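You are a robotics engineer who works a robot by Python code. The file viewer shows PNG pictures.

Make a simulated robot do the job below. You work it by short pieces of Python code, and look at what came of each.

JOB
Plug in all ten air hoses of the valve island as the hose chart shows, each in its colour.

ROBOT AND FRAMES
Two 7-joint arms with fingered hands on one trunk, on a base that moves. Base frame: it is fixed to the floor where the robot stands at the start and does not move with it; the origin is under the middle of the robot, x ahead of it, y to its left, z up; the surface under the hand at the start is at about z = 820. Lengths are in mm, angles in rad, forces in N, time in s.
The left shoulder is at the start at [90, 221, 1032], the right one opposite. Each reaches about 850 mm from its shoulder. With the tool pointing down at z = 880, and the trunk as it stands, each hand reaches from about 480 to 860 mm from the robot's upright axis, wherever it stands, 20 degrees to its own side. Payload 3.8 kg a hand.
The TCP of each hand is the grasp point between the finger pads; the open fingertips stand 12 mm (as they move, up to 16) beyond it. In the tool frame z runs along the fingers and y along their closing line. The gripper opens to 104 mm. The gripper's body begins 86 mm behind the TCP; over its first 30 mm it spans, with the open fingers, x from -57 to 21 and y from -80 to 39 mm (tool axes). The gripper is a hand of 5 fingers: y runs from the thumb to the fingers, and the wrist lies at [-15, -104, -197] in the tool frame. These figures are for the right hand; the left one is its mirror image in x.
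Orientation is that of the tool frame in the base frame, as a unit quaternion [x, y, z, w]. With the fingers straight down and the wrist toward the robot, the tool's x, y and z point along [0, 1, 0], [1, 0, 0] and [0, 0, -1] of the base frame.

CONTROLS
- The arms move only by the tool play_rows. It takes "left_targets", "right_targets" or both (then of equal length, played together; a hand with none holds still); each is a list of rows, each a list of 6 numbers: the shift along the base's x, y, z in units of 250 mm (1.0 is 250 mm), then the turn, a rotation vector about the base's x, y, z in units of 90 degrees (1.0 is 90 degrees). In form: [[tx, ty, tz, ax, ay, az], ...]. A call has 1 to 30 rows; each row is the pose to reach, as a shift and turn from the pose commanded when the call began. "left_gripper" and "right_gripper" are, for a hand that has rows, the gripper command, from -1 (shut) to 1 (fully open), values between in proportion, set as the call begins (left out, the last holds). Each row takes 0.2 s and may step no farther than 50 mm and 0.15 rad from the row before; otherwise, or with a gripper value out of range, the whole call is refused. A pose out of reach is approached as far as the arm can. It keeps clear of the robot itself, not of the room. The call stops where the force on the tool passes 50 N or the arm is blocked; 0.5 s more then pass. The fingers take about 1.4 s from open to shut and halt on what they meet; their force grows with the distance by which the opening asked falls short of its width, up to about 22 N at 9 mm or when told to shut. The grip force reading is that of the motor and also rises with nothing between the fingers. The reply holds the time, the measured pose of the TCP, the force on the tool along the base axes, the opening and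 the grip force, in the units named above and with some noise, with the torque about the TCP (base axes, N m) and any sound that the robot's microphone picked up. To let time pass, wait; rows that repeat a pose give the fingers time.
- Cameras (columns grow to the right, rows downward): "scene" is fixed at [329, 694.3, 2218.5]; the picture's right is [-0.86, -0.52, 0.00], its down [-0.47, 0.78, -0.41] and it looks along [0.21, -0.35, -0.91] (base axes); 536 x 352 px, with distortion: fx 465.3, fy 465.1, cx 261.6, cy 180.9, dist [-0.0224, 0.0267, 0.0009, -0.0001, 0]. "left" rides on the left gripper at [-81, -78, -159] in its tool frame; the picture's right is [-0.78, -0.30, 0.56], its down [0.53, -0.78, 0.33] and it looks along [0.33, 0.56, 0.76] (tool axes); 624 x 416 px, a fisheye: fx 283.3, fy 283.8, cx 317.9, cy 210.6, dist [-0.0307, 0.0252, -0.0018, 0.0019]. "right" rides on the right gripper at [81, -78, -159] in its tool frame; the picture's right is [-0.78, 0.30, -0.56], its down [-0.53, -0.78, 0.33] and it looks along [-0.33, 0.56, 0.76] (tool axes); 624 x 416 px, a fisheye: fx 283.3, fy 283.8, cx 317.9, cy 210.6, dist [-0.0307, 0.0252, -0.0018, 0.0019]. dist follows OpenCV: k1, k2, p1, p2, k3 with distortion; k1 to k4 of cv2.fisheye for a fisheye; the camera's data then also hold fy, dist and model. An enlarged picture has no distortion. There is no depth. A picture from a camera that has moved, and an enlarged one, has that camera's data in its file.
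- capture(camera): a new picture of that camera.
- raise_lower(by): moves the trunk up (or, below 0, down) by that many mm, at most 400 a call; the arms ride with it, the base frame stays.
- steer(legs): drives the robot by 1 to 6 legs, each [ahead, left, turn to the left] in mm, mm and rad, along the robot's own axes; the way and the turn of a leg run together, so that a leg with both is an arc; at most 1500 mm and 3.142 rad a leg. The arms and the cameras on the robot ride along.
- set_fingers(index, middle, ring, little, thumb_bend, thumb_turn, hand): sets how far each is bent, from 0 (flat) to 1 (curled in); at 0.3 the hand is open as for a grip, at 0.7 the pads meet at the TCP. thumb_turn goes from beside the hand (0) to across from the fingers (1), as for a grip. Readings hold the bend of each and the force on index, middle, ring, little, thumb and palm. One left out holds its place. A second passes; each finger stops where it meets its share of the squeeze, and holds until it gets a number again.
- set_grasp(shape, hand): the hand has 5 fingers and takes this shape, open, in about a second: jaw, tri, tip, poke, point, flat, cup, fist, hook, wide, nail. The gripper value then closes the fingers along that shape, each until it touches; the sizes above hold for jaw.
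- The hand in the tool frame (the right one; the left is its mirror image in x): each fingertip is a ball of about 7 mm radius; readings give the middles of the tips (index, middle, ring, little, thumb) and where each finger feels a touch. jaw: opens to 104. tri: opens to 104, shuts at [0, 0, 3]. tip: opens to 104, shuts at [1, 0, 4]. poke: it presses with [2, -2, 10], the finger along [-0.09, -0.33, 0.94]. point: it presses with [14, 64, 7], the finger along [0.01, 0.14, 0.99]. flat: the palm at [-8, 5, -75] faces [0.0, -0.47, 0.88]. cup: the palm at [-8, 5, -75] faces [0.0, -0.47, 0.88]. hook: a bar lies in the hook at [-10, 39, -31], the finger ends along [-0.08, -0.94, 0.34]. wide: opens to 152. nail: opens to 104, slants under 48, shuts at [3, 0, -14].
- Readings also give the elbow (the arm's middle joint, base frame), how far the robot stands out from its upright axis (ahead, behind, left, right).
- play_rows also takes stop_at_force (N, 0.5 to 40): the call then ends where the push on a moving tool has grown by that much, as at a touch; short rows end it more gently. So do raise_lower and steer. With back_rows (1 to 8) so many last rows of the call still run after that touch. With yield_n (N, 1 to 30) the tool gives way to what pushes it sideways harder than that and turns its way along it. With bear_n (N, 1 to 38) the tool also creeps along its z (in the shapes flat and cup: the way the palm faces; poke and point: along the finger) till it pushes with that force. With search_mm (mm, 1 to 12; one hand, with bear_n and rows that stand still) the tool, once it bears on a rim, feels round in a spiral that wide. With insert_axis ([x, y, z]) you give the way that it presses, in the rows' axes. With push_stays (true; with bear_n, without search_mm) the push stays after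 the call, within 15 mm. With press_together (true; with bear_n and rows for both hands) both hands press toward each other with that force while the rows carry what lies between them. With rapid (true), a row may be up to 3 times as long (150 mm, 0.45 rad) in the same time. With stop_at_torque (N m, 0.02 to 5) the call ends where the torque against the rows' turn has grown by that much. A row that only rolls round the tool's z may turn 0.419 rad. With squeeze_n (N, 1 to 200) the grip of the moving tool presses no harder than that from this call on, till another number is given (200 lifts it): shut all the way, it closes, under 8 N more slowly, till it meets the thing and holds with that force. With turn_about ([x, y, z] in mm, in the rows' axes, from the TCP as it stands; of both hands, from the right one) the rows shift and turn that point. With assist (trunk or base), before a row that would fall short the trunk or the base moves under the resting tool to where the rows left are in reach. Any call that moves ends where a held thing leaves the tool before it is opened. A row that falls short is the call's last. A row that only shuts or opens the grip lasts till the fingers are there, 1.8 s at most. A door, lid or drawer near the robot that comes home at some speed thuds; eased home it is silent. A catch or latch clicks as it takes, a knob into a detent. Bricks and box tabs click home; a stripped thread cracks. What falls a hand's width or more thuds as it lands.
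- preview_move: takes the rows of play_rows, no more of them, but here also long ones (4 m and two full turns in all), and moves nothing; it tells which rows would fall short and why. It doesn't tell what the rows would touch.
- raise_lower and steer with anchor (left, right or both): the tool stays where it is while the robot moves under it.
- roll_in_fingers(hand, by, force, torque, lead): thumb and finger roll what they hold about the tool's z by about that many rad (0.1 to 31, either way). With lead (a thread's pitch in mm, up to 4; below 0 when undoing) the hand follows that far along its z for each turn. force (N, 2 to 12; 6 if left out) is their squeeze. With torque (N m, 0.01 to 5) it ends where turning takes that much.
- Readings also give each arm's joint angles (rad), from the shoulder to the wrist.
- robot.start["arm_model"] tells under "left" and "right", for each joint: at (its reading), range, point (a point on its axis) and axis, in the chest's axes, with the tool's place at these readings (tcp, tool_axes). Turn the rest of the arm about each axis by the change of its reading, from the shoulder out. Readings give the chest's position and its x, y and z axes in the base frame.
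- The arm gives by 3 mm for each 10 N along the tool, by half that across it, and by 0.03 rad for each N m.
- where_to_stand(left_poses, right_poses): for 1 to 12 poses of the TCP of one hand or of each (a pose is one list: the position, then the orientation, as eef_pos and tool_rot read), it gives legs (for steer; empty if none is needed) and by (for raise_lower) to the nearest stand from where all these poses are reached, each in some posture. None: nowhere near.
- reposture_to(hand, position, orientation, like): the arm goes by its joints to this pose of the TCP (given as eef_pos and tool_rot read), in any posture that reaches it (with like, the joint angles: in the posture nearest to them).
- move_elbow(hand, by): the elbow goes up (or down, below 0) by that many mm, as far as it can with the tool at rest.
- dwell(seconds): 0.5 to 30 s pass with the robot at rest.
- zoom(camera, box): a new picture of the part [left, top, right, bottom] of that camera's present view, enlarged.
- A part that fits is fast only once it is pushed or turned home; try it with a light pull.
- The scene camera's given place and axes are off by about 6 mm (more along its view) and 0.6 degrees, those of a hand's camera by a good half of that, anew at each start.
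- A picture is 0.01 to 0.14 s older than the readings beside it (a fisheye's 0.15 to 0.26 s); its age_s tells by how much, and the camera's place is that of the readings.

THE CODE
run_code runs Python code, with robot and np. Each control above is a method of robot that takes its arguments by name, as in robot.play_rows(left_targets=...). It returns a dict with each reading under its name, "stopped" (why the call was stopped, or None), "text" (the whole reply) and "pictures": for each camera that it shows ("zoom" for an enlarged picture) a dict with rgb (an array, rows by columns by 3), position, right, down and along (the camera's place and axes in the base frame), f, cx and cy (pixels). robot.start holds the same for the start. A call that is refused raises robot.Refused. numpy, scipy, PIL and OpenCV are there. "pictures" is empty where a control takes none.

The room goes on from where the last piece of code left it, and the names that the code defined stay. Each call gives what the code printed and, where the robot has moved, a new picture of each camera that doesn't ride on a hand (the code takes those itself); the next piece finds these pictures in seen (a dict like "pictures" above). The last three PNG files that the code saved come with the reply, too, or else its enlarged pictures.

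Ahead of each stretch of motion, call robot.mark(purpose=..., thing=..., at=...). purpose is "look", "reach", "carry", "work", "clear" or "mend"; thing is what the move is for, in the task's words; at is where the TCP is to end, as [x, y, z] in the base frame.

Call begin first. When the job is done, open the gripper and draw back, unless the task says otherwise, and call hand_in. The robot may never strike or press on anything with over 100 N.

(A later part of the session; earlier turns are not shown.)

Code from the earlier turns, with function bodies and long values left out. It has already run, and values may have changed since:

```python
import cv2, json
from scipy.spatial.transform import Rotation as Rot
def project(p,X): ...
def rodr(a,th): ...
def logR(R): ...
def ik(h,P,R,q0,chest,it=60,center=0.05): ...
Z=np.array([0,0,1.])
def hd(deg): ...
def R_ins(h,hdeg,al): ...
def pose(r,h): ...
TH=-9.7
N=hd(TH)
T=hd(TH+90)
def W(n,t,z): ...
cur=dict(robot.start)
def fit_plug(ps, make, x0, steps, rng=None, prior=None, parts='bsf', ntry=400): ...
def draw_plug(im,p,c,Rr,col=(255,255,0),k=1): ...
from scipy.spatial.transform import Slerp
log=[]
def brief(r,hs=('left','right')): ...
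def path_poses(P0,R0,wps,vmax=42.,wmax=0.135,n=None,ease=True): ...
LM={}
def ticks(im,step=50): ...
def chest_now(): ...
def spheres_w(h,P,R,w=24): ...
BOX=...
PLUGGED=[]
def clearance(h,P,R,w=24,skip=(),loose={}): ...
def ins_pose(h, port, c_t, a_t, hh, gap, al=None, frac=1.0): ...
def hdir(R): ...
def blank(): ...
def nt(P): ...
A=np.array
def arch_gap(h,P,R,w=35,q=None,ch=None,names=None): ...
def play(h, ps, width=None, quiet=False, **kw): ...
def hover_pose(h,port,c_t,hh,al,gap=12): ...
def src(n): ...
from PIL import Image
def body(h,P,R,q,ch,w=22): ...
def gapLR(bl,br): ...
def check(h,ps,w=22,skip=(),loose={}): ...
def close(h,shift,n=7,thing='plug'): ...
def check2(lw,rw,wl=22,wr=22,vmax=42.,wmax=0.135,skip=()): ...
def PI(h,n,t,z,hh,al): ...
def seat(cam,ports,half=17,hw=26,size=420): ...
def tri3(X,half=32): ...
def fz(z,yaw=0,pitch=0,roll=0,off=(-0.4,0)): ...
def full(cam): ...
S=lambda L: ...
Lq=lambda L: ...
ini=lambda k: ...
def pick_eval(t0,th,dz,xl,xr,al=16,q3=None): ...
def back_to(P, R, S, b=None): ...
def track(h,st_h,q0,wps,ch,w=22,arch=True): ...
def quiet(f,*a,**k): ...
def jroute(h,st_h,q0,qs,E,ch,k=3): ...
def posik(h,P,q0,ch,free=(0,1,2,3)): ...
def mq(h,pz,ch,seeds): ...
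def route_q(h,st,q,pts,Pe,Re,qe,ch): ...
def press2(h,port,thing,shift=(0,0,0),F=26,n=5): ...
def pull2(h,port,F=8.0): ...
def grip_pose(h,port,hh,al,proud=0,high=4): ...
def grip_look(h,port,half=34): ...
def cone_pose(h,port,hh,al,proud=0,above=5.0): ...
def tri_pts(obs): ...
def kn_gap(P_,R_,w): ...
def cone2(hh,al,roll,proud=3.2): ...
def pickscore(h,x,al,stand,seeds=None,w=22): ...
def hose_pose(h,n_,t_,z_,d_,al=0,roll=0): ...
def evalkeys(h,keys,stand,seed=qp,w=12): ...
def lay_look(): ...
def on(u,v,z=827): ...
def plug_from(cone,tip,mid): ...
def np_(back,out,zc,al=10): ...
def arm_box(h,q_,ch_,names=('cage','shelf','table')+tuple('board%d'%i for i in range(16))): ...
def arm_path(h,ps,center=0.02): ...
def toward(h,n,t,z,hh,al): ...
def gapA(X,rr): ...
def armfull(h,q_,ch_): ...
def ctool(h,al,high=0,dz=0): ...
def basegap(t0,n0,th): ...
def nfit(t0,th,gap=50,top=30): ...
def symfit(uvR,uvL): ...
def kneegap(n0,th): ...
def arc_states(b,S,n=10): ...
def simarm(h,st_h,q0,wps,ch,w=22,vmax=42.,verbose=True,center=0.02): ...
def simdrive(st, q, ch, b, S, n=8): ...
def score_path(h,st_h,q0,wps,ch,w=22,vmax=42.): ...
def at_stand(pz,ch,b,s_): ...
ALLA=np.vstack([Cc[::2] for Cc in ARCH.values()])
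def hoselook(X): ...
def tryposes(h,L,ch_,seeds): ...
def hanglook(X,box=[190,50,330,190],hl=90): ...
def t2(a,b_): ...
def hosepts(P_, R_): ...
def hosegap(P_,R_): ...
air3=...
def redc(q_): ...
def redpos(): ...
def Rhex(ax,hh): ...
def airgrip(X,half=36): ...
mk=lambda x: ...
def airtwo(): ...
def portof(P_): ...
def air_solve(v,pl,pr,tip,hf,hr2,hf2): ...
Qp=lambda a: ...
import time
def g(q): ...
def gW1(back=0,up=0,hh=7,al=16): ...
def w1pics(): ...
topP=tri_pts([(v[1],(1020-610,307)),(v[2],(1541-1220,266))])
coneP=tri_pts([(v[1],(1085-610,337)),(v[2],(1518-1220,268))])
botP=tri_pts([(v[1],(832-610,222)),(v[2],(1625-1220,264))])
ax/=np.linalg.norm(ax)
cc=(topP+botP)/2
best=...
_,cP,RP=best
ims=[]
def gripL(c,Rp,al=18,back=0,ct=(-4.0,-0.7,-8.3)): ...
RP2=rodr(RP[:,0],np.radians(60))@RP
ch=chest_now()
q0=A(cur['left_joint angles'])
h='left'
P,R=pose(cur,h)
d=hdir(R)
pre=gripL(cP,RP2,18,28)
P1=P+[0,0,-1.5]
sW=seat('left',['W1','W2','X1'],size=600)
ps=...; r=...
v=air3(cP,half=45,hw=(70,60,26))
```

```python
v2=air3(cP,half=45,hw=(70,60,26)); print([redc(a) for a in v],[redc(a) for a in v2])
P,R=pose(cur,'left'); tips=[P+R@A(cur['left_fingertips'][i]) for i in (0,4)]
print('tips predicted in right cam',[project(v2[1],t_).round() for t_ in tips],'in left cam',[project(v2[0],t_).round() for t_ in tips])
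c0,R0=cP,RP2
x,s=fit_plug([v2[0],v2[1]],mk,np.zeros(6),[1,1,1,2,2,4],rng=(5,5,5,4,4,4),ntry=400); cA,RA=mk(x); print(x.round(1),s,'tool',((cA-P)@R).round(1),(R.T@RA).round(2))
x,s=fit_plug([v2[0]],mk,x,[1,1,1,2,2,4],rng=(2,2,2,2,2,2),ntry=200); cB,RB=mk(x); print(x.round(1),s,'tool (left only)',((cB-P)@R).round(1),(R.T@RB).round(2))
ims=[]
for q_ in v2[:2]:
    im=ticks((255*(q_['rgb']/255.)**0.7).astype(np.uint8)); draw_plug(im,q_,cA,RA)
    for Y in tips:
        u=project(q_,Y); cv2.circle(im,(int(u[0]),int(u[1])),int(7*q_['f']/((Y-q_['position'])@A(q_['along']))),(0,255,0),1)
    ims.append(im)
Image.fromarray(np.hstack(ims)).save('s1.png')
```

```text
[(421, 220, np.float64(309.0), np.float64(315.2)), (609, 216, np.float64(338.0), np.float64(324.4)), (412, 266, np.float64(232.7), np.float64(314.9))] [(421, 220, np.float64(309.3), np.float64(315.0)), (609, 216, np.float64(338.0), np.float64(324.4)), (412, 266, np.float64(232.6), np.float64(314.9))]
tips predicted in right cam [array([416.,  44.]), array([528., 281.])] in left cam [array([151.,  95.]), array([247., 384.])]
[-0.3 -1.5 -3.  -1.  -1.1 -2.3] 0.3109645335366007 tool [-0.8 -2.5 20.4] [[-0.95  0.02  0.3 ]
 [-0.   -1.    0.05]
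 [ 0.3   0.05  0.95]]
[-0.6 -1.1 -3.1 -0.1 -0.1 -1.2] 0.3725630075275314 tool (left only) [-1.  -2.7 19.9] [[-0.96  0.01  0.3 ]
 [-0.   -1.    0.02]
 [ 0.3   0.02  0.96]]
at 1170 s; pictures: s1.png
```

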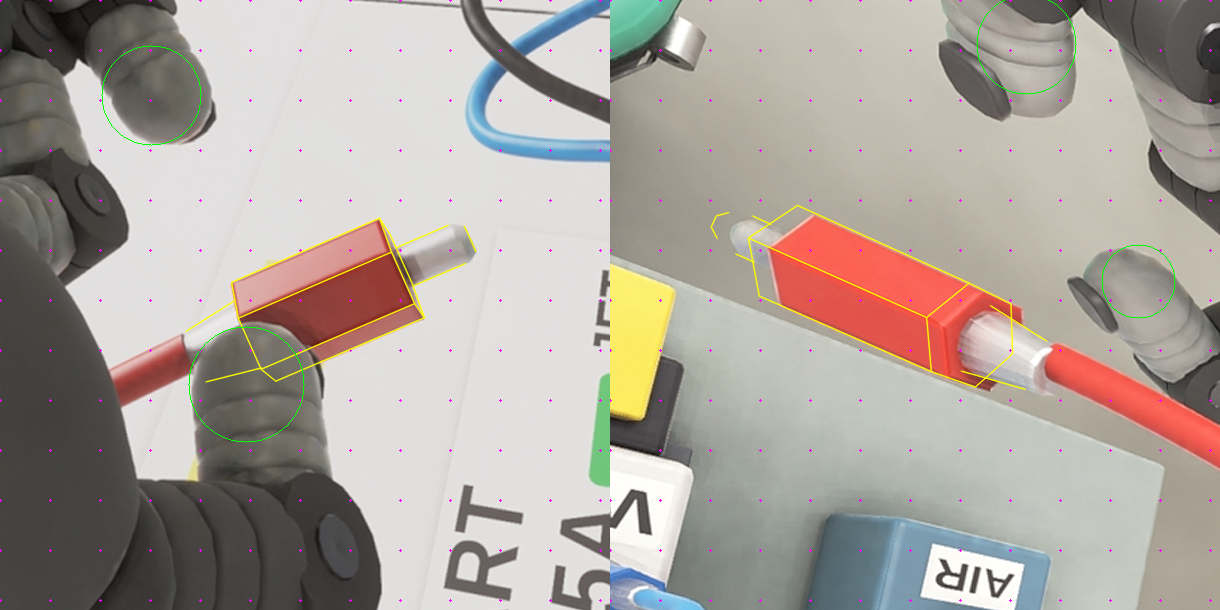

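```python
cF=(cA+cB)/2; ct=A([-6.8,-0.7,-7.9]); Pg,Rg=gripL(cF,RB,18,0,ct)
robot.mark(purpose='reach',thing='free plug of the red hose',at=[float(v_) for v_ in Pg])
ps=path_poses(*pose(cur,'left'),[gripL(cF,RB,18,16,ct),(Pg,Rg)],vmax=10,ease=False)
r=play('left',ps+[ps[-1]])
v2=air3(cF,half=36,hw=(70,60,26))
P,R=pose(cur,'left'); c0,R0=cF,RB
x,s=fit_plug([v2[0]],mk,np.zeros(6),[1,1,1,2,2,4],rng=(2,2,2,2,2,2),ntry=200); cB2,RB2=mk(x); print(x.round(1),s,'tool (left only)',((cB2-P)@R).round(1),(R.T@RB2).round(2))
```

```text
t 1170.7 stopped None
  left pos [423.6, 515.9, 1137.1] F [-0.2, -0.4, 1.0] w 28.6 ff [0.1, 0.0, 0.0, 0.0, 0.0, 0.0] q [1.24, 0.58, -1.54, 1.74, 0.0, 0.46, 0.31]
  > left joints allow a turn about the tool's z of: [2.443, -1.571]
  > stops so far: 4
[ 0.7  0.8 -0.8 -0.4 -0.5 -1.1] 0.5123177810719168 tool (left only) [-5.8 -2.3 -6.7] [[-0.95  0.01  0.31]
 [ 0.   -1.    0.03]
 [ 0.31  0.02  0.95]]
at 1171 s; pictures: scene, s1.png
```

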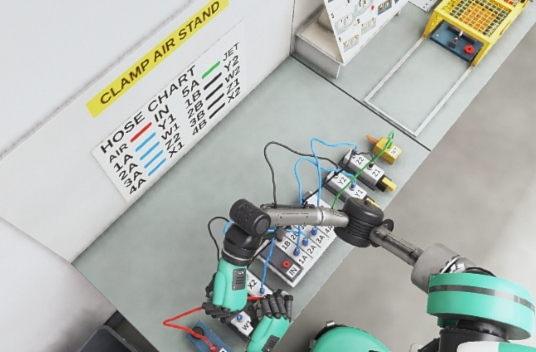

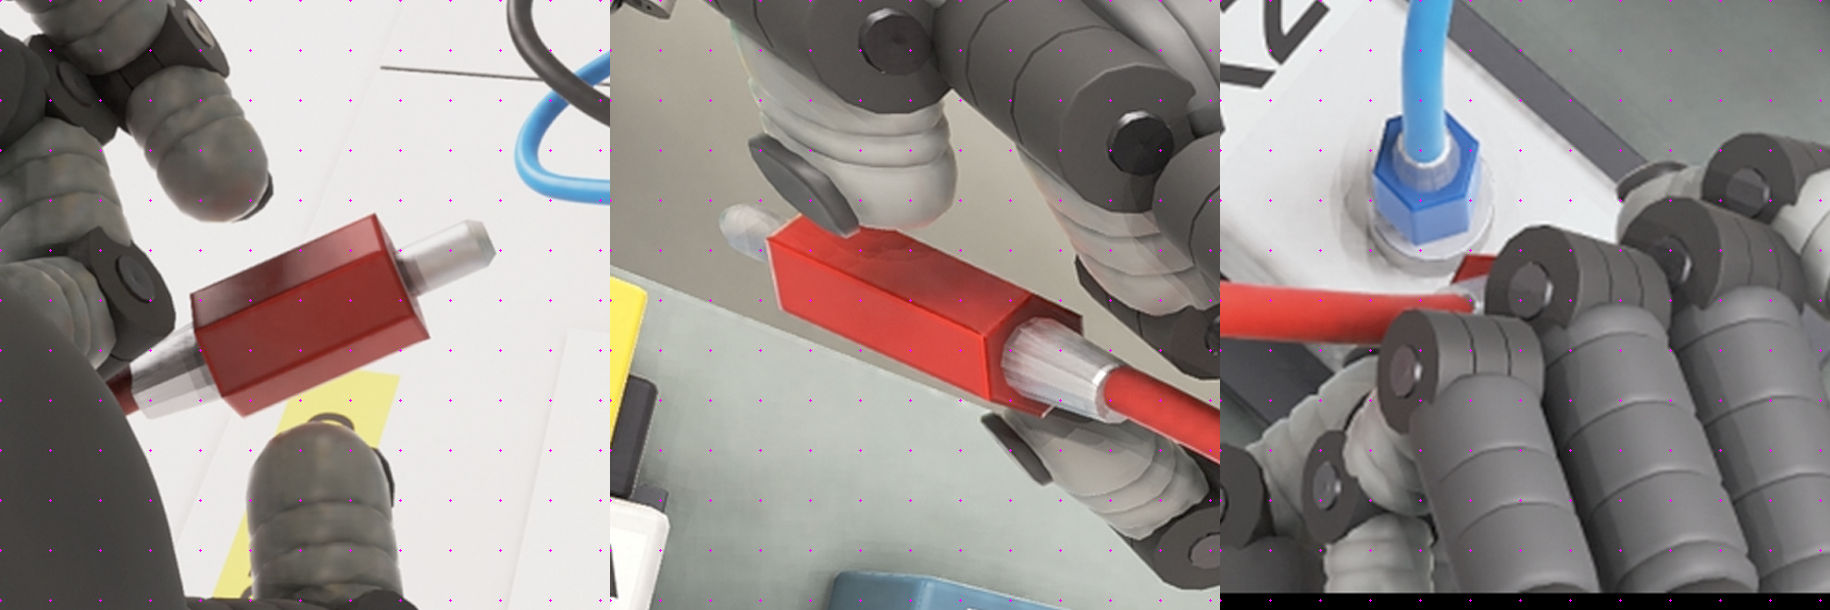

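```python
P,R=pose(cur,'left')
robot.mark(purpose='reach',thing='free plug of the red hose',at=[float(v_) for v_ in P+R@A([0.8,-1.0,1.2])])
r=close('left',R@A([0.8,-1.0,1.2]),n=6); print([x for x in r['text'].split('\n') if 'touch' in x])
v2=air3(cF,half=36,hw=(70,60,26))
P,R=pose(cur,'left'); c0,R0=cB2,RB2
x,s=fit_plug([v2[0]],mk,np.zeros(6),[1,1,1,2,2,4],rng=(2,2,2,5,5,5),ntry=300); cB3,RB3=mk(x); print(x.round(1),s,'tool (left only)',((cB3-P)@R).round(1),(R.T@RB3).round(2))
```

```text
close: t 1172.4 w 8.2 motor 22.1 [17.6, 0.0, 0.1, 0.1, 17.7, 0.0] F [0.1, -0.2, 0.7] [426.8, 516.0, 1137.6] None
['left_touch: [[-3.9, 6.2, -15.3], -, -, -, [-1.7, -8.6, -14.5]]']
[ -3.4   3.3  -1.4  -2.6  -7.1 -15.4] 0.40053925144755187 tool (left only) [-10.5  -2.4 -12.6] [[-0.95  0.14  0.26]
 [-0.06 -0.95  0.32]
 [ 0.29  0.29  0.91]]
at 1172 s; pictures: scene, s1.png
```

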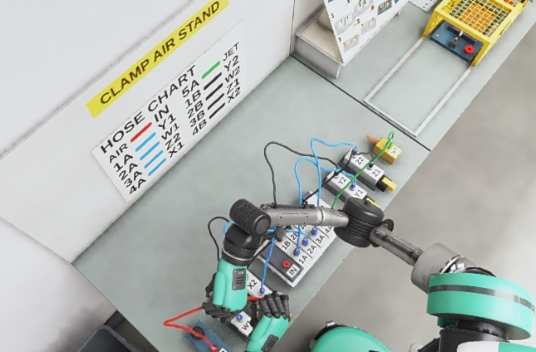

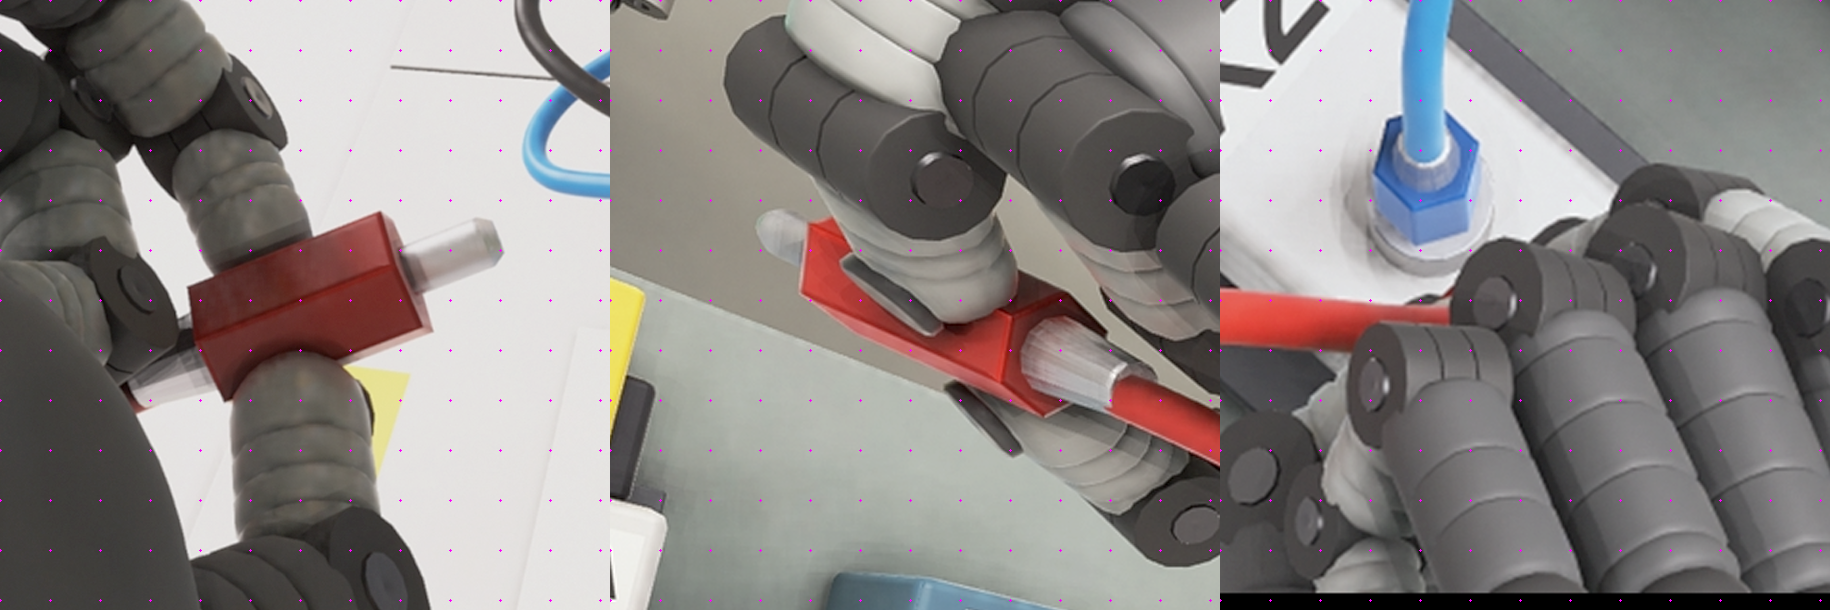

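```python
P,R=pose(cur,'left')
# tie the right cam with the offset found before (left-only fit against the right-only fit on the free plug)
qR_=dict(v2[1]); offRR=cB-cP; print(offRR.round(1)); qR_['position']=v2[1]['position']+offRR
c0,R0=cB3,RB3
x,s=fit_plug([v2[0],qR_],mk,np.zeros(6),[1,1,1,2,2,4],rng=(4,4,4,5,5,5),ntry=500); cH,RH=mk(x); print(x.round(1),s,'tool',((cH-P)@R).round(1),(R.T@RH).round(2))
ims=[]
for q_ in (v2[0],qR_):
    im=(255*(q_['rgb']/255.)**0.7).astype(np.uint8).copy(); draw_plug(im,q_,cH,RH); ims.append(im)
Image.fromarray(np.hstack(ims)).save('s1.png')
# history of the grips used for earlier presses
for l in log:
    if 'snap' in l.get('text',''):
        hh_='left' if abs(l['left_ft_force'][2])>abs(l['right_ft_force'][2]) else 'right'
        print(l['time'],hh_,l[hh_+'_gripper_width'],l[hh_+'_ft_force'],[x for x in l['text'].split('\n') if x.startswith(hh_+'_touch')])
```

```text
[-0.6 -1.1 -3.1]
[ 1.5 -1.9  0.7  0.6  0.3  0.7] 0.26885735370148545 tool [ -9.5  -1.4 -10.5] [[-0.96  0.14  0.26]
 [-0.06 -0.95  0.3 ]
 [ 0.29  0.27  0.92]]
72.1 left 9.1 [1.2, 1.0, 18.8] ['left_touch: [[-1.6, 5.5, -8.5], -, -, -, [-1.1, -8.2, -11.2]]']
121.2 left 7.9 [-0.1, 0.4, 23.9] ['left_touch: [[-3.8, 6.6, -14.1], -, -, -, [2.1, -7.1, -15.7]]']
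156.7 right 7.6 [4.6, -1.0, 15.6] ['right_touch: [[5.4, 6.4, -8.2], -, -, -, [2.9, -7.8, -8.6]]']
237.2 right 5.8 [1.6, -1.4, 17.7] ['right_touch: [[4.0, 6.5, -14.3], -, -, -, [1.8, -8.4, -16.8]]']
291.1 left 6.0 [-0.7, 1.5, 17.4] ['left_touch: [[-1.1, 7.3, -9.1], -, -, -, [2.6, -5.6, -8.6]]']
319.6 left 8.1 [-1.3, 2.3, 18.7] ['left_touch: [[-0.9, 5.5, -9.3], -, -, -, [3.3, -8.4, -11.7]]']
394.4 left 7.0 [-1.7, -1.3, 17.0] ['left_touch: [[-1.1, 5.1, -9.1], -, -, -, [1.8, -7.7, -9.4]]']
401.5 right 7.4 [-2.9, -0.8, 18.8] ['right_touch: [[-0.1, 5.7, -9.2], -, -, -, [-0.3, -9.0, -10.1]]']
508.1 left 8.4 [-1.4, 1.4, 17.7] ['left_touch: [[-0.8, 5.9, -8.6], -, -, -, [0.5, -7.6, -11.1]]']
532.2 right 7.3 [-1.1, 0.8, 21.5] ['right_touch: [[3.8, 7.3, -14.1], -, -, -, [-3.1, -7.5, -15.8]]']
608.6 right 9.0 [1.0, 0.4, 16.9] ['right_touch: [[2.7, 5.4, -8.8], -, -, -, [1.1, -7.8, -10.7]]']
633.9 left 8.5 [0.8, -1.0, 20.2] ['left_touch: [[-4.2, 7.8, -13.4], -, -, -, [-1.3, -6.4, -12.3]]']
740.8 right 6.8 [-0.8, 1.9, 18.1] ['right_touch: [[7.4, 6.3, -8.0], -, -, -, [-0.3, -7.6, -11.0]]']
765.0 left 4.7 [-1.2, -1.6, 22.2] ['left_touch: [[-2.8, 8.1, -13.1], -, -, -, [2.4, -5.8, -17.3]]']
810.9 left 0.1 [-0.8, -2.2, 24.7] ['left_touch: [[-4.5, 3.1, -10.2], -, -, -, [-0.2, -3.2, -12.9]]']
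830.6 left 1.9 [1.2, -1.5, 24.3] ['left_touch: [[-5.2, 5.3, -15.3], -, -, -, [0.5, -2.9, -19.2]]']
882.6 right 7.8 [-2.6, -1.8, 18.4] ['right_touch: [[-0.4, 5.7, -8.9], -, -, -, [-2.2, -6.8, -10.8]]']
890.2 left 8.1 [-0.9, 0.4, 16.5] ['left_touch: [[-3.2, 5.6, -8.8], -, -, -, [0.3, -6.6, -9.6]]']
999.7 left 7.9 [-2.1, 1.3, 16.2] ['left_touch: [[0.0, 6.5, -9.1], -, -, -, [-0.9, -7.6, -10.2]]']
1017.5 right 7.1 [-1.8, -0.7, 18.9] ['right_touch: [[1.0, 5.1, -8.6], -, -, -, [-2.6, -8.8, -10.1]]']
1097.4 left 6.3 [-4.2, -0.2, 16.2] ['left_touch: [[-1.6, 5.6, -9.9], -, -, -, [3.0, -7.9, -11.2]]']
1110.1 left 5.7 [-1.4, 4.4, 22.1] ['left_touch: [[-1.4, 5.4, -8.6], -, -, -, [4.4, -7.7, -11.9]]']
1141.7 left 7.0 [-1.3, 5.2, 21.7] ['left_touch: [[0.3, 5.9, -8.9], -, -, -, [1.3, -8.1, -11.5]]']
at 1172 s; pictures: s1.png
```

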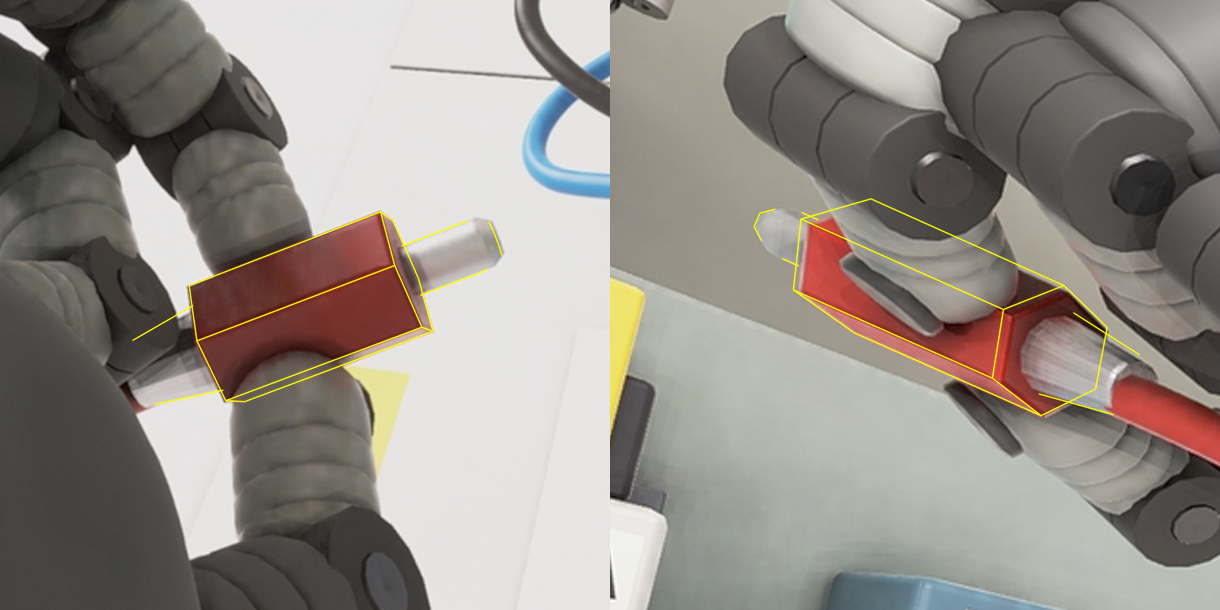

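```python
P,R=pose(cur,'left'); cT=(cH-P)@R; aT=R.T@RH[:,0]; print(cT.round(1),aT.round(3))
HVL=ins_pose('left','IN',cT,aT,-20,14); SVL=ins_pose('left','IN',cT,aT,-20,-11)
print(nt(HVL[0]),clearance('left',*SVL,12,skip=('IN',))[:3],arch_gap('left',*SVL,12)[:2], clearance('left',SVL[0]-[0,0,8],SVL[1],22,skip=('IN',))[:3])
PR,RR=pose(cur,'right'); ch=chest_now()
up1=(PR-RR[:,2]*55+[0,0,10],RR)
for name,sv in dict(a=PI('right',300,330,950,20,14),b=PI('right',290,330,1000,25,25),c=PI('right',285,340,1020,35,30),d=PI('right',290,320,980,20,20)).items():
    cam=sv[0]+sv[1]@A([81,-78,-159]); vdir=LM['IN']-cam; al_=sv[1]@A([-0.33,0.56,0.76])
    print(name,'cam',nt(cam),'dist',round(np.linalg.norm(vdir)),'head',round(np.degrees(np.arctan2(vdir@T,vdir@N))),'elev',round(np.degrees(np.arcsin(-vdir[2]/np.linalg.norm(vdir)))),'off-axis',round(np.degrees(np.arccos(vdir@al_/np.linalg.norm(vdir)))))
    wp=[up1,PI('right',290,500,1300,48,40),PI('right',265,360,1150,35,30),sv]
    st,qq=simarm('right',(PR,RR),cur['right_joint angles'],wp,ch,w=30)
    ql_=ik('left',*HVL,A([0.87,-0.05,-1.62,1.03,-0.37,0.31,-0.17]),ch,it=20,center=0.01)[0]
    print('   hands',gapLR(body('left',*HVL,ql_,ch,12),body('right',*sv,qq,ch,30)))
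blank()
```

```text
[ -9.5  -1.4 -10.5] [-0.956 -0.06   0.289]
[380, 433, 927] [(10.4, 'Xarm', 'cam'), (12.8, 'P1A', 'idx'), (21.7, 'c1A', 'idx')] [(20, 'B3', 'idx', [368, 392, 918]), (31, 'B1', 'thumb', [369, 544, 918])] [(9.4, 'P1A', 'idx'), (10.4, 'Xarm', 'cam'), (13.7, 'c1A', 'idx')]
a cam [163, 197, 910] dist 318 head 50 elev 5 off-axis 13
right 18 rows; arm (105, 'G', 7) hand (67, 'B1', 12) margin 0.01 jump 0.40 box (168, 'table') (68.1, 'P4A', 'thumb') 
    q [-0.6  -0.11  0.84  2.06  1.76 -1.33 -2.96] elbow [-148, 281, 1046]
   hands (64, 'idx', 'idx')
b cam [161, 184, 994] dist 346 head 51 elev 19 off-axis 19
right 17 rows; arm (105, 'G', 7) hand (84, 'B1', 12) margin 0.01 jump 0.41 box (242, 'table') (92.6, 'h4A', 'thumb') 
    q [-0.65  0.04  0.89  2.24  1.72 -1.4  -2.59] elbow [-140, 236, 1057]
   hands (82, 'curl', 'idx')
c cam [184, 174, 1029] dist 354 head 55 elev 24 off-axis 23
right 16 rows; arm (95, 'G', 19) hand (89, 'B1', 12) margin 0.01 jump 0.39 box (264, 'table') (104.2, 'h3A', 'thumb') 
    q [-0.64  0.22  0.9   2.23  1.78 -1.51 -2.47] elbow [-109, 195, 1063]
   hands (87, 'curl', 'idx')
d cam [150, 186, 958] dist 342 head 49 elev 13 off-axis 16
right 17 rows; arm (104, 'K4', 7) hand (82, 'B1', 12) margin 0.01 jump 0.38 box (214, 'table') (83.6, 'h4A', 'thumb') 
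    q [-0.65 -0.07  0.89  2.19  1.73 -1.34 -2.75] elbow [-156, 264, 1055]
   hands (86, 'idx', 'idx')
at 1172 s; pictures: b.png
```

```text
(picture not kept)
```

```python
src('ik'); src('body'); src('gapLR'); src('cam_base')
print([j['range'] for j in robot.start['arm_model']['right']['joints']] if 'joints' in robot.start['arm_model']['right'] else robot.start['arm_model']['right'])
for l in log:
    if 1005<l['time']<1135: print(l['time'],nt(A(l['right_eef_pos'])),np.round(l['right_joint angles'],2).tolist())
blank()
```

```text
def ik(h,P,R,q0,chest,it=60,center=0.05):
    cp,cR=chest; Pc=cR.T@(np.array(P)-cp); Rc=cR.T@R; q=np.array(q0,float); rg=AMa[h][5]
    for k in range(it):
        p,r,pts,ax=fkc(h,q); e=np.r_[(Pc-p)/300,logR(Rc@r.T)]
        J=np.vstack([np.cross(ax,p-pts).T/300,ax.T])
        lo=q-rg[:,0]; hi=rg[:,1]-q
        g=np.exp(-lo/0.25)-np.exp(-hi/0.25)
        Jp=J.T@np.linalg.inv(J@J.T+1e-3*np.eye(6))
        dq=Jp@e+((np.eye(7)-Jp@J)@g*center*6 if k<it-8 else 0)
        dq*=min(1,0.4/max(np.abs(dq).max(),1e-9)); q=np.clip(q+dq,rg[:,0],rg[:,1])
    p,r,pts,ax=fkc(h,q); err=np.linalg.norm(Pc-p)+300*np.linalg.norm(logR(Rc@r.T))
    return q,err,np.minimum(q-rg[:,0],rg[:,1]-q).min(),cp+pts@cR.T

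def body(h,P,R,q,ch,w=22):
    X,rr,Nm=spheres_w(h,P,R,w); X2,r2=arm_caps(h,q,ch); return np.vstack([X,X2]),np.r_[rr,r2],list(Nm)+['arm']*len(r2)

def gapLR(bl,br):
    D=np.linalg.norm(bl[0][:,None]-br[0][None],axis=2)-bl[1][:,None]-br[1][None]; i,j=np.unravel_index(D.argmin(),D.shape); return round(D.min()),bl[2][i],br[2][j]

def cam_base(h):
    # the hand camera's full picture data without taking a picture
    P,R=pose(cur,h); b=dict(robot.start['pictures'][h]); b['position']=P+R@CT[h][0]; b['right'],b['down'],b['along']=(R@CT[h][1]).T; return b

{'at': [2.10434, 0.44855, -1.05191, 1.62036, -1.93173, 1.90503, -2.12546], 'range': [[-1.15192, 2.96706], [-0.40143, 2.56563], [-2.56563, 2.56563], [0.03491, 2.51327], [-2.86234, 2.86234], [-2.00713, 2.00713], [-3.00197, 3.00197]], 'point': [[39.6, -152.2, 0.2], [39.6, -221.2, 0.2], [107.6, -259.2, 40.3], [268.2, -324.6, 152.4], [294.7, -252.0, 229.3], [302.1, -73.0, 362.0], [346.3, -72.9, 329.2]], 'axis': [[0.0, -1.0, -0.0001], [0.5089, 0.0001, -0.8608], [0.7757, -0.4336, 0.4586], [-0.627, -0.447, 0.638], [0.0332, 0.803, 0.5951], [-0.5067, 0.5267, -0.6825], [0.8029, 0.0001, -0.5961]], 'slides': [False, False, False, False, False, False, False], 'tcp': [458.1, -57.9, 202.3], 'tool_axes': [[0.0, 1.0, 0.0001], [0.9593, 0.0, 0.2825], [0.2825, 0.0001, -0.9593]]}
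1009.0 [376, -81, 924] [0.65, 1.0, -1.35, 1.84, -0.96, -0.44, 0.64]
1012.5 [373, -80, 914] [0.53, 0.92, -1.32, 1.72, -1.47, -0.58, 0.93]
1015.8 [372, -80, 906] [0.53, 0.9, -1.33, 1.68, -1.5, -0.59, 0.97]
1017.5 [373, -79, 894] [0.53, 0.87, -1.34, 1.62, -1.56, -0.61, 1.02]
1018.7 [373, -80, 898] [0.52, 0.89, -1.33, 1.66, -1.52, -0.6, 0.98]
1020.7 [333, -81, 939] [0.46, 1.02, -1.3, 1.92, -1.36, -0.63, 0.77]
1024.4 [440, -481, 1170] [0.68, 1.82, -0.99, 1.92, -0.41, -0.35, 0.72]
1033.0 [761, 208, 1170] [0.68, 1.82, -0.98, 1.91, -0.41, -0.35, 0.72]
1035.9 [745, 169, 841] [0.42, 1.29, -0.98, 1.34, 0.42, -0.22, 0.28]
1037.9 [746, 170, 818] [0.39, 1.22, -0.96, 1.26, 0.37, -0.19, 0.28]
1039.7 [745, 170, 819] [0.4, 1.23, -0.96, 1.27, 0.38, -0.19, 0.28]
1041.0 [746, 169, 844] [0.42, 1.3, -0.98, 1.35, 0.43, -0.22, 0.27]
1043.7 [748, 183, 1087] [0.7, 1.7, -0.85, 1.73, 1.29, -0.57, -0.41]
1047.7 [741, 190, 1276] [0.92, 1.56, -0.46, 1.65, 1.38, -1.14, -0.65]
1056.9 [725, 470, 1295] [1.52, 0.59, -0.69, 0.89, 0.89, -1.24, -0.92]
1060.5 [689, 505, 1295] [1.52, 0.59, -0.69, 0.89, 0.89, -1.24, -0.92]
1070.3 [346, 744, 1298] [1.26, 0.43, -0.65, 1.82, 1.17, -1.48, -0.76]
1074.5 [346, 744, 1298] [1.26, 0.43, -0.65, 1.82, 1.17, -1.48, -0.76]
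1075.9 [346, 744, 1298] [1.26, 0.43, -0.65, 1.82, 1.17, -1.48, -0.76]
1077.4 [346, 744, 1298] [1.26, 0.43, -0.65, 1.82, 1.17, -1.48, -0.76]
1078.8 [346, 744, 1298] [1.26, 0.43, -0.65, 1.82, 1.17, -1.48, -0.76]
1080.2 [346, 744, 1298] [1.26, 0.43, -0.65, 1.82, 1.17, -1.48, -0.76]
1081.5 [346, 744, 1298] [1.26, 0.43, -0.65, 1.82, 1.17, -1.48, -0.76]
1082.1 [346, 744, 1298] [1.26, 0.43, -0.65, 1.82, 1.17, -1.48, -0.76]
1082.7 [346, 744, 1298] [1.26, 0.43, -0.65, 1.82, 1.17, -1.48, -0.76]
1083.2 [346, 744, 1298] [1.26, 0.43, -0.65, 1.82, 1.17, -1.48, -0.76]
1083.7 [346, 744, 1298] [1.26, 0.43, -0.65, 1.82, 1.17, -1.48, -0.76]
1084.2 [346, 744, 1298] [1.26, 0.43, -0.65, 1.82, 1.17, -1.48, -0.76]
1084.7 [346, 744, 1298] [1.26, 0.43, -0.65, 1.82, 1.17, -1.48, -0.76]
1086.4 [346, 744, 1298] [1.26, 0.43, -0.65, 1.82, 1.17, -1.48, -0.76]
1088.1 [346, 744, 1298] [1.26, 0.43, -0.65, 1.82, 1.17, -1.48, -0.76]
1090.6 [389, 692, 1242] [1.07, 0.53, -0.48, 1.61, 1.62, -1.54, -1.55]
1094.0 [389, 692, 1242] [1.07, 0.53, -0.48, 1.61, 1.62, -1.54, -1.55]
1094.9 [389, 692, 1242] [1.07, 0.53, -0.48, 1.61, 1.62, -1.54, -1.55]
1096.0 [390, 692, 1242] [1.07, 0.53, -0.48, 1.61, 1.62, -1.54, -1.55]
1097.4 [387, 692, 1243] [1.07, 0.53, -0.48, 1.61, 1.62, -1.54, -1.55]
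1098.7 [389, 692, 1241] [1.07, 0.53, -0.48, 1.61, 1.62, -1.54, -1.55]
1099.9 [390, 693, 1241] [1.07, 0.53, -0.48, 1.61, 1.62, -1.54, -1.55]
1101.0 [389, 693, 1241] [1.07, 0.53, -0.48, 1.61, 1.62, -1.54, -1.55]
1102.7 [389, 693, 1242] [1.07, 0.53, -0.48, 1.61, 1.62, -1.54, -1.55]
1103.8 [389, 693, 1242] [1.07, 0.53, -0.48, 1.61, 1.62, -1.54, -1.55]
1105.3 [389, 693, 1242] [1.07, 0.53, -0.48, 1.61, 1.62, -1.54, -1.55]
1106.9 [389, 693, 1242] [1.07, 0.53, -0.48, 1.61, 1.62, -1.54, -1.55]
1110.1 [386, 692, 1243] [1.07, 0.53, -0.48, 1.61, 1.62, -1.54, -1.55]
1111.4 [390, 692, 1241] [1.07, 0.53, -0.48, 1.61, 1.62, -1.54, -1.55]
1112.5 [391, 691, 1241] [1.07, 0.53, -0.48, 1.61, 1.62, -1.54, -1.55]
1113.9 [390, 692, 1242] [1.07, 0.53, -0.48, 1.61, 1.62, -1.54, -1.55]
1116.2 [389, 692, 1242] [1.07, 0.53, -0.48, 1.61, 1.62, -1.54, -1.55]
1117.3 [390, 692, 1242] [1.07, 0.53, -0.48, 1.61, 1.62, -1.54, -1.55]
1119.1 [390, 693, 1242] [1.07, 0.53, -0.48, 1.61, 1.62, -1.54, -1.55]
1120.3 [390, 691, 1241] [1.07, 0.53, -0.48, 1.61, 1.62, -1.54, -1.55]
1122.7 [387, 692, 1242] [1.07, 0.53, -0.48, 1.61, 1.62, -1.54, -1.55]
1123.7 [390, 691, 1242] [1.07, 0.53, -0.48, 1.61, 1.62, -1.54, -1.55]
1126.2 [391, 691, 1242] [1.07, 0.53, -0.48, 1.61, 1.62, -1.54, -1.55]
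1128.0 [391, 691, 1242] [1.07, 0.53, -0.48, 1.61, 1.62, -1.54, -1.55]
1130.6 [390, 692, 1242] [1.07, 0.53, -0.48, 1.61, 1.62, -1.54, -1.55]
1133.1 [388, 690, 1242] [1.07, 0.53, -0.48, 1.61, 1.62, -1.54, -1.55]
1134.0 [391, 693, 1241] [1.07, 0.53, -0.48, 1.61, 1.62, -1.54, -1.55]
at 1172 s; pictures: b.png
```

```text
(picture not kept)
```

```python
rs=np.random.RandomState(1); PR,RR=pose(cur,'right'); qR0=A(cur['right_joint angles'])
qlH=ik('left',*HVL,A([0.87,-0.05,-1.62,1.03,-0.37,0.31,-0.17]),ch,it=20,center=0.01)[0]; bL=body('left',*HVL,qlH,ch,12)
tgt=LM['IN']+[0,0,4]
plugsX=np.array([LM[k]+[0,0,z] for k in PLUGGED for z in (0,10,20,30)])
def los(cam):
    u=(cam-tgt); L=np.linalg.norm(u); u/=L
    def dd(X):
        s=np.clip((X-tgt)@u,0,L); return np.linalg.norm(X-tgt-np.outer(s,u),axis=1)
    return min((dd(ALLA)-3).min(),(dd(plugsX)-9).min(),(dd(bL[0])-bL[1]).min())
cands=[]; t0=time.time()
for it in range(6000):
    hh=rs.uniform(20,100); al=rs.uniform(10,70); ro=rs.uniform(-50,50)
    Rr=R_ins('right',TH+hh,al); Rr=rodr(Rr[:,2],np.radians(ro))@Rr
    he=rs.uniform(35,75); el=rs.uniform(8,32); ds=rs.uniform(260,420)
    cam=tgt-ds*(hd(TH+he)*np.cos(np.radians(el))-Z*np.sin(np.radians(el)))
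    Pp=cam-Rr@A([81,-78,-159]); vdir=(tgt-cam)/ds
    off=np.degrees(np.arccos(vdir@Rr@A([-0.33,0.56,0.76])))
    if off>36 or los(cam)<9: continue
    if Pp[2]<900 or gapA(*spheres_w('right',Pp,Rr,30)[:2])[0]<45 or clearance('right',Pp,Rr,30)[0][0]<45: continue
    X_,r_,_=spheres_w('right',Pp,Rr,30); u=-vdir; s=np.clip((X_-tgt)@u,0,ds-60)
    if (np.linalg.norm(X_-tgt-np.outer(s,u),axis=1)-r_)[s<ds-61].min(initial=99)<10: continue
    cands.append((np.linalg.norm(Pp-PR)/42+np.linalg.norm(logR(Rr@RR.T))/0.135*0.3,hh,al,ro,he,el,ds,off,Pp,Rr))
cands.sort(key=lambda c:c[0]); print(len(cands),time.time()-t0)
good=[]
for c in cands[:120]:
    Pp,Rr=c[-2:]; sl=Slerp([0,1],Rot.from_matrix([RR,Rr]))
    wp=[up1,(W(300,470,1280),sl(0.35).as_matrix()),(Pp,Rr)]
    st,qq,g_,mm,jj,ez=score_path('right',(PR,RR),qR0,wp,ch,w=30)
    if mm>0.15 and g_>35:
        gl=gapLR(bL,body('right',Pp,Rr,qq,ch,30))[0]
        if gl>45: good.append((c,qq,g_,mm,jj,gl,wp))
    if time.time()-t0>100: break
for c,qq,g_,mm,jj,gl,wp in good[:14]: print(np.round(c[:8],0),nt(c[8]),qq.round(2),g_,round(mm,2),round(jj,2),gl)
blank()
```

```text
657 12.538823366165161
[ 10.  57.  40.  -8.  67.  31. 315.  30.] [279, 379, 1001] [-0.6   0.65  0.66  2.12  1.81 -1.6  -2.52] 56 0.24 0.3 65
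[ 10.  52.  21.  -2.  61.  24. 308.  35.] [280, 379, 1027] [-0.56  0.33  0.78  2.12  1.9  -1.63 -2.69] 67 0.2 0.35 70
[ 11.  62.  55.  18.  54.  31. 302.  33.] [255, 405, 970] [-0.59  0.65  0.53  2.13  1.78 -1.51 -2.07] 68 0.22 0.33 46
[ 11.  50.  26.   7.  61.  25. 337.  33.] [287, 354, 1042] [-0.55  0.35  0.86  2.1   1.97 -1.64 -2.49] 54 0.23 0.34 93
[ 11.  47.  49. -10.  61.  30. 329.  26.] [269, 366, 978] [-0.66  0.61  0.67  2.2   1.67 -1.55 -2.34] 79 0.2 0.35 75
[ 11.  43.  33. -17.  65.  30. 344.  23.] [293, 352, 1020] [-0.62  0.46  0.82  2.22  1.72 -1.58 -2.6 ] 77 0.19 0.38 80
[ 11.  58.  40.   4.  56.  26. 359.  36.] [223, 360, 1011] [-0.74  0.43  0.82  2.23  1.89 -1.68 -2.46] 87 0.18 0.33 112
[ 11.  63.  49.   2.  59.  25. 299.  36.] [242, 389, 948] [-0.65  0.65  0.53  2.11  1.75 -1.55 -2.43] 71 0.22 0.31 63
[ 11.  33.  33.  -1.  58.  26. 315.  20.] [324, 362, 1006] [-0.55  0.33  0.77  2.18  1.66 -1.42 -2.36] 52 0.18 0.37 47
[ 11.  37.  20.  -5.  60.  25. 333.  29.] [309, 350, 1047] [-0.53  0.22  0.9   2.2   1.81 -1.54 -2.62] 75 0.15 0.36 82
[ 11.  52.  45.  17.  60.  29. 348.  25.] [287, 351, 1015] [-0.58  0.51  0.79  2.08  1.89 -1.59 -2.16] 48 0.27 0.33 80
[ 11.  59.  41.   9.  55.  26. 368.  36.] [219, 355, 1015] [-0.74  0.41  0.84  2.23  1.92 -1.69 -2.39] 86 0.19 0.33 119
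[ 11.  56.  28.  22.  53.  16. 288.  33.] [274, 397, 982] [-0.55  0.3   0.66  1.99  1.95 -1.55 -2.47] 66 0.21 0.34 50
[ 11.  46.  19.  10.  59.  20. 311.  33.] [301, 360, 1031] [-0.5   0.24  0.84  2.05  1.96 -1.59 -2.59] 59 0.21 0.33 75
at 1172 s; pictures: b.png
```

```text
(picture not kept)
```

```python
gsel=good[13]; SIDE=gsel[0][-2:]; wpR=gsel[-1]
robot.mark(purpose='clear',thing='red hose',at=[float(v_) for v_ in up1[0]])
PR,RR=pose(cur,'right')
ps=[(PR,RR)]*2+path_poses(PR,RR,[up1],vmax=22)
r=play('right',ps,width=36,stop_at_force=None) if False else play('right',ps,width=36)
brief(cur,['left'])
qr=full('right'); qs=robot.capture(camera='scene')['pictures']['scene']
Image.fromarray(np.hstack([cv2.resize(g(qr) if callable(g) else (255*(qr['rgb']/255.)**0.75).astype(np.uint8),(800,800)),cv2.resize(qs['rgb'][120:352,120:352],(800,800),interpolation=cv2.INTER_CUBIC)])).save('s1.png')
```

```text
t 1174.8 stopped None
  right pos [476.0, 588.7, 1292.2] F [0.0, -0.6, -0.1] w 35.4 ff [0.1, 0.0, 0.1, 0.1, 0.0, 0.0] q [1.13, 0.58, -0.42, 1.69, 1.7, -1.62, -1.44]
  > left_touch: [[-4.0, 6.3, -14.6], -, -, -, [-4.0, -7.9, -14.2]]
  > right joints allow a turn about the tool's z of: [2.793, -1.92]
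  > stops so far: 4
t 1174.8 stopped None
  left pos [426.7, 515.9, 1137.6] F [0.2, 0.6, 0.3] w 7.6 ff [19.5, 0.0, 0.1, 0.0, 19.5, 0.1] q [1.24, 0.57, -1.54, 1.73, 0.0, 0.46, 0.31]
  > left_touch: [[-4.0, 6.3, -14.6], -, -, -, [-4.0, -7.9, -14.2]]
  > right joints allow a turn about the tool's z of: [2.793, -1.92]
  > stops so far: 4
at 1176 s; pictures: scene, s1.png
```

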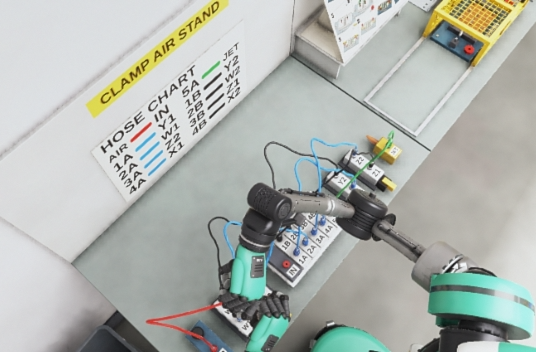

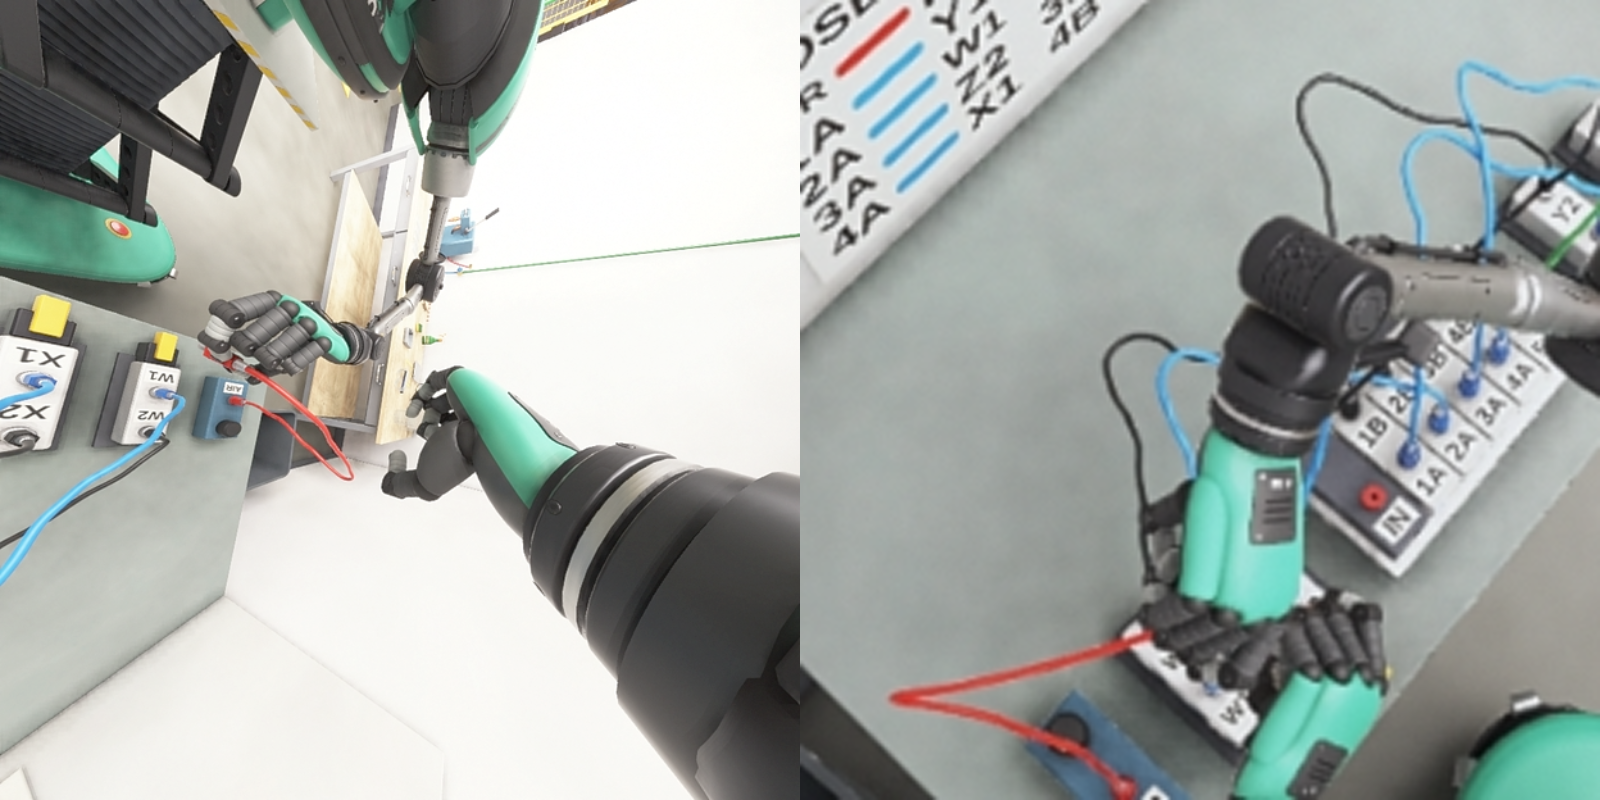

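```python
P,R=pose(cur,'left'); v2=air3(cH,half=36,hw=(70,50,26))
qR_=dict(v2[1]); qR_['position']=v2[1]['position']+offRR
c0,R0=cH,RH
x,s=fit_plug([v2[0],qR_],mk,np.zeros(6),[1,1,1,2,2,4],rng=(3,3,3,8,8,8),ntry=500); cH2,RH2=mk(x); print(x.round(1),s,'tool',((cH2-P)@R).round(1),(R.T@RH2).round(2))
ims=[]
for q_ in (v2[0],qR_):
    im=(255*(q_['rgb']/255.)**0.7).astype(np.uint8).copy(); draw_plug(im,q_,cH2,RH2); ims.append(im)
Image.fromarray(np.hstack(ims)).save('s1.png')
cT=(cH2-P)@R; aT=R.T@RH2[:,0]
HVL=ins_pose('left','IN',cT,aT,-20,15); SVL=ins_pose('left','IN',cT,aT,-20,-11)
print(nt(HVL[0]),clearance('left',*SVL,12,skip=('IN',))[:3],arch_gap('left',*SVL,12)[:2])
slL=Slerp([0,1],Rot.from_matrix([R,HVL[1]]))
lw=[(W(318,545,1105),slL(0.25).as_matrix()),(W(312,480,1030),slL(0.7).as_matrix()),(HVL[0]-hdir(HVL[1])*28+[0,0,38],HVL[1]),HVL]
rw=wpR[1:]
print(check2(lw,rw,wl=12,wr=36,skip=('IN',)))
```

```text
[-0.2 -0.5 -0.6 -2.6  4.  -6.7] 0.29417360558503153 tool [-10.2  -1.4 -10.1] [[-0.98  0.08  0.19]
 [ 0.   -0.92  0.39]
 [ 0.21  0.38  0.9 ]]
[379, 433, 930] [(8.3, 'Xarm', 'cam'), (13.2, 'P1A', 'idx'), (15.0, 'table', 'cam')] [(20, 'B3', 'idx', [368, 392, 918]), (32, 'B1', 'thumb', [369, 544, 918])]
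14 rows; hands (73, 'palm', 'idx', 13)
  left margin 0.38 fixed [(10.6, 'Xarm', 'cam', 13), (19.2, 'P1A', 'idx', 13)] arches [(20, 'B3', 'idx', [370, 391, 933], 13), (32, 'B1', 'thumb', [369, 544, 933], 13), (56, 'B2', 'idx', [372, 352, 937], 13)]
  right margin 0.21 fixed [(91.0, 'h3A', 'thumb', 13), (96.7, 'h2A', 'thumb', 13)] arches [(59, 'G', 'flange', [340, 109, 1103], 12), (69, 'B1', 'thumb', [394, 307, 1011], 13), (80, 'B3', 'thumb', [394, 367, 1034], 12)]
14 rows: ['every row is in reach']
True
at 1183 s; pictures: scene, s1.png
```

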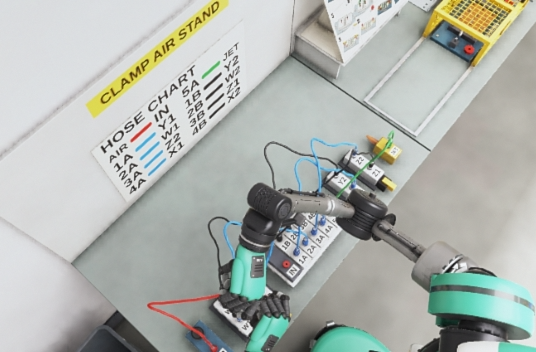

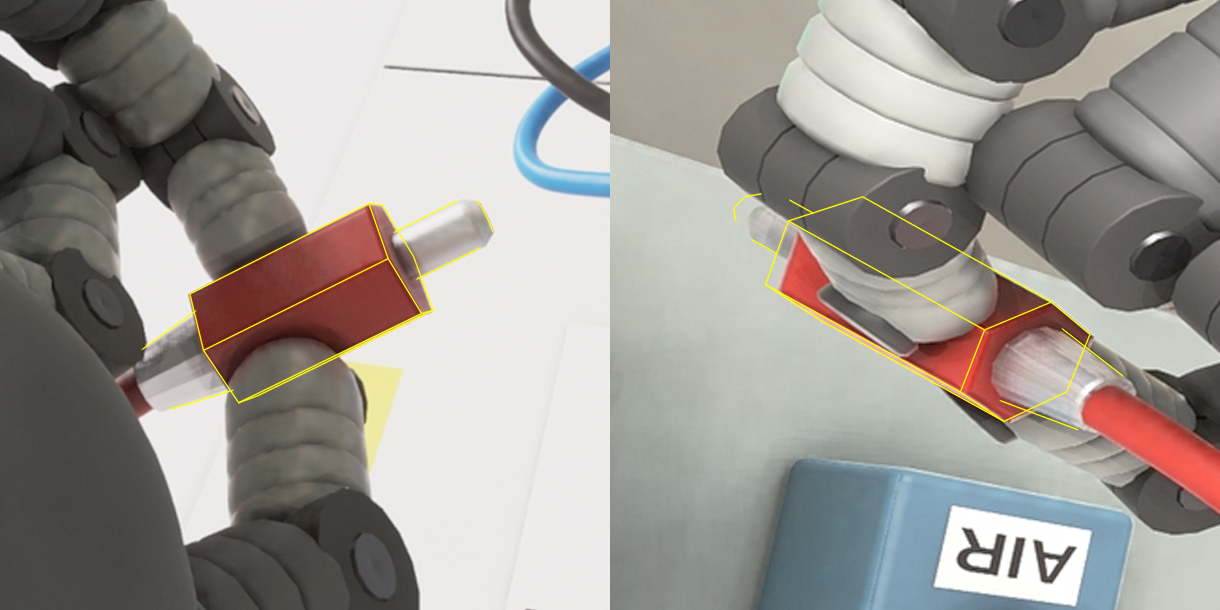

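```python
for hh in (-26,-23,-20,-17,-14,-11,-8):
    sv=ins_pose('left','IN',cT,aT,hh,-17); print(hh,clearance('left',*sv,12,skip=('IN',))[:4], clearance('left',*sv,22,skip=('IN',))[:1])
print({k:BOX[k] for k in BOX if k[0] in 'XW'})
blank()
```

```text
-26 [(6.8, 'table', 'cam'), (10.8, 'Xarm', 'cam'), (15.3, 'P1A', 'idx'), (15.5, 'Xblk', 'cam')] [(6.8, 'table', 'cam')]
-23 [(7.3, 'table', 'cam'), (8.2, 'Xarm', 'cam'), (14.2, 'P1A', 'idx'), (17.3, 'isl', 'thumb')] [(7.3, 'table', 'cam')]
-20 [(8.4, 'Xarm', 'cam'), (9.4, 'table', 'cam'), (13.2, 'P1A', 'idx'), (17.1, 'c1A', 'idx')] [(8.4, 'Xarm', 'cam')]
-17 [(11.1, 'Xarm', 'cam'), (12.2, 'P1A', 'idx'), (12.8, 'table', 'cam'), (16.3, 'c1A', 'idx')] [(8.5, 'P1A', 'idx')]
-14 [(11.2, 'P1A', 'idx'), (15.6, 'c1A', 'idx'), (16.0, 'Xarm', 'cam'), (16.9, 'table', 'cam')] [(7.3, 'P1A', 'idx')]
-11 [(10.2, 'P1A', 'idx'), (14.9, 'c1A', 'idx'), (17.3, 'isl', 'thumb'), (21.2, 'h1A', 'idx')] [(6.2, 'P1A', 'idx')]
-8 [(8.7, 'P1A', 'idx'), (14.1, 'c1A', 'idx'), (17.3, 'isl', 'thumb'), (19.7, 'h1A', 'idx')] [(5.1, 'P1A', 'idx')]
{'W': (317, 450, 619, 663, 820, 873), 'Wblk': (283, 317, 622, 660, 820, 855), 'Warm': (262, 308, 631, 651, 850, 868), 'X': (317, 450, 524, 568, 820, 873), 'Xblk': (283, 317, 527, 565, 820, 855), 'Xarm': (262, 308, 536, 556, 850, 868)}
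at 1183 s; pictures: b.png
```

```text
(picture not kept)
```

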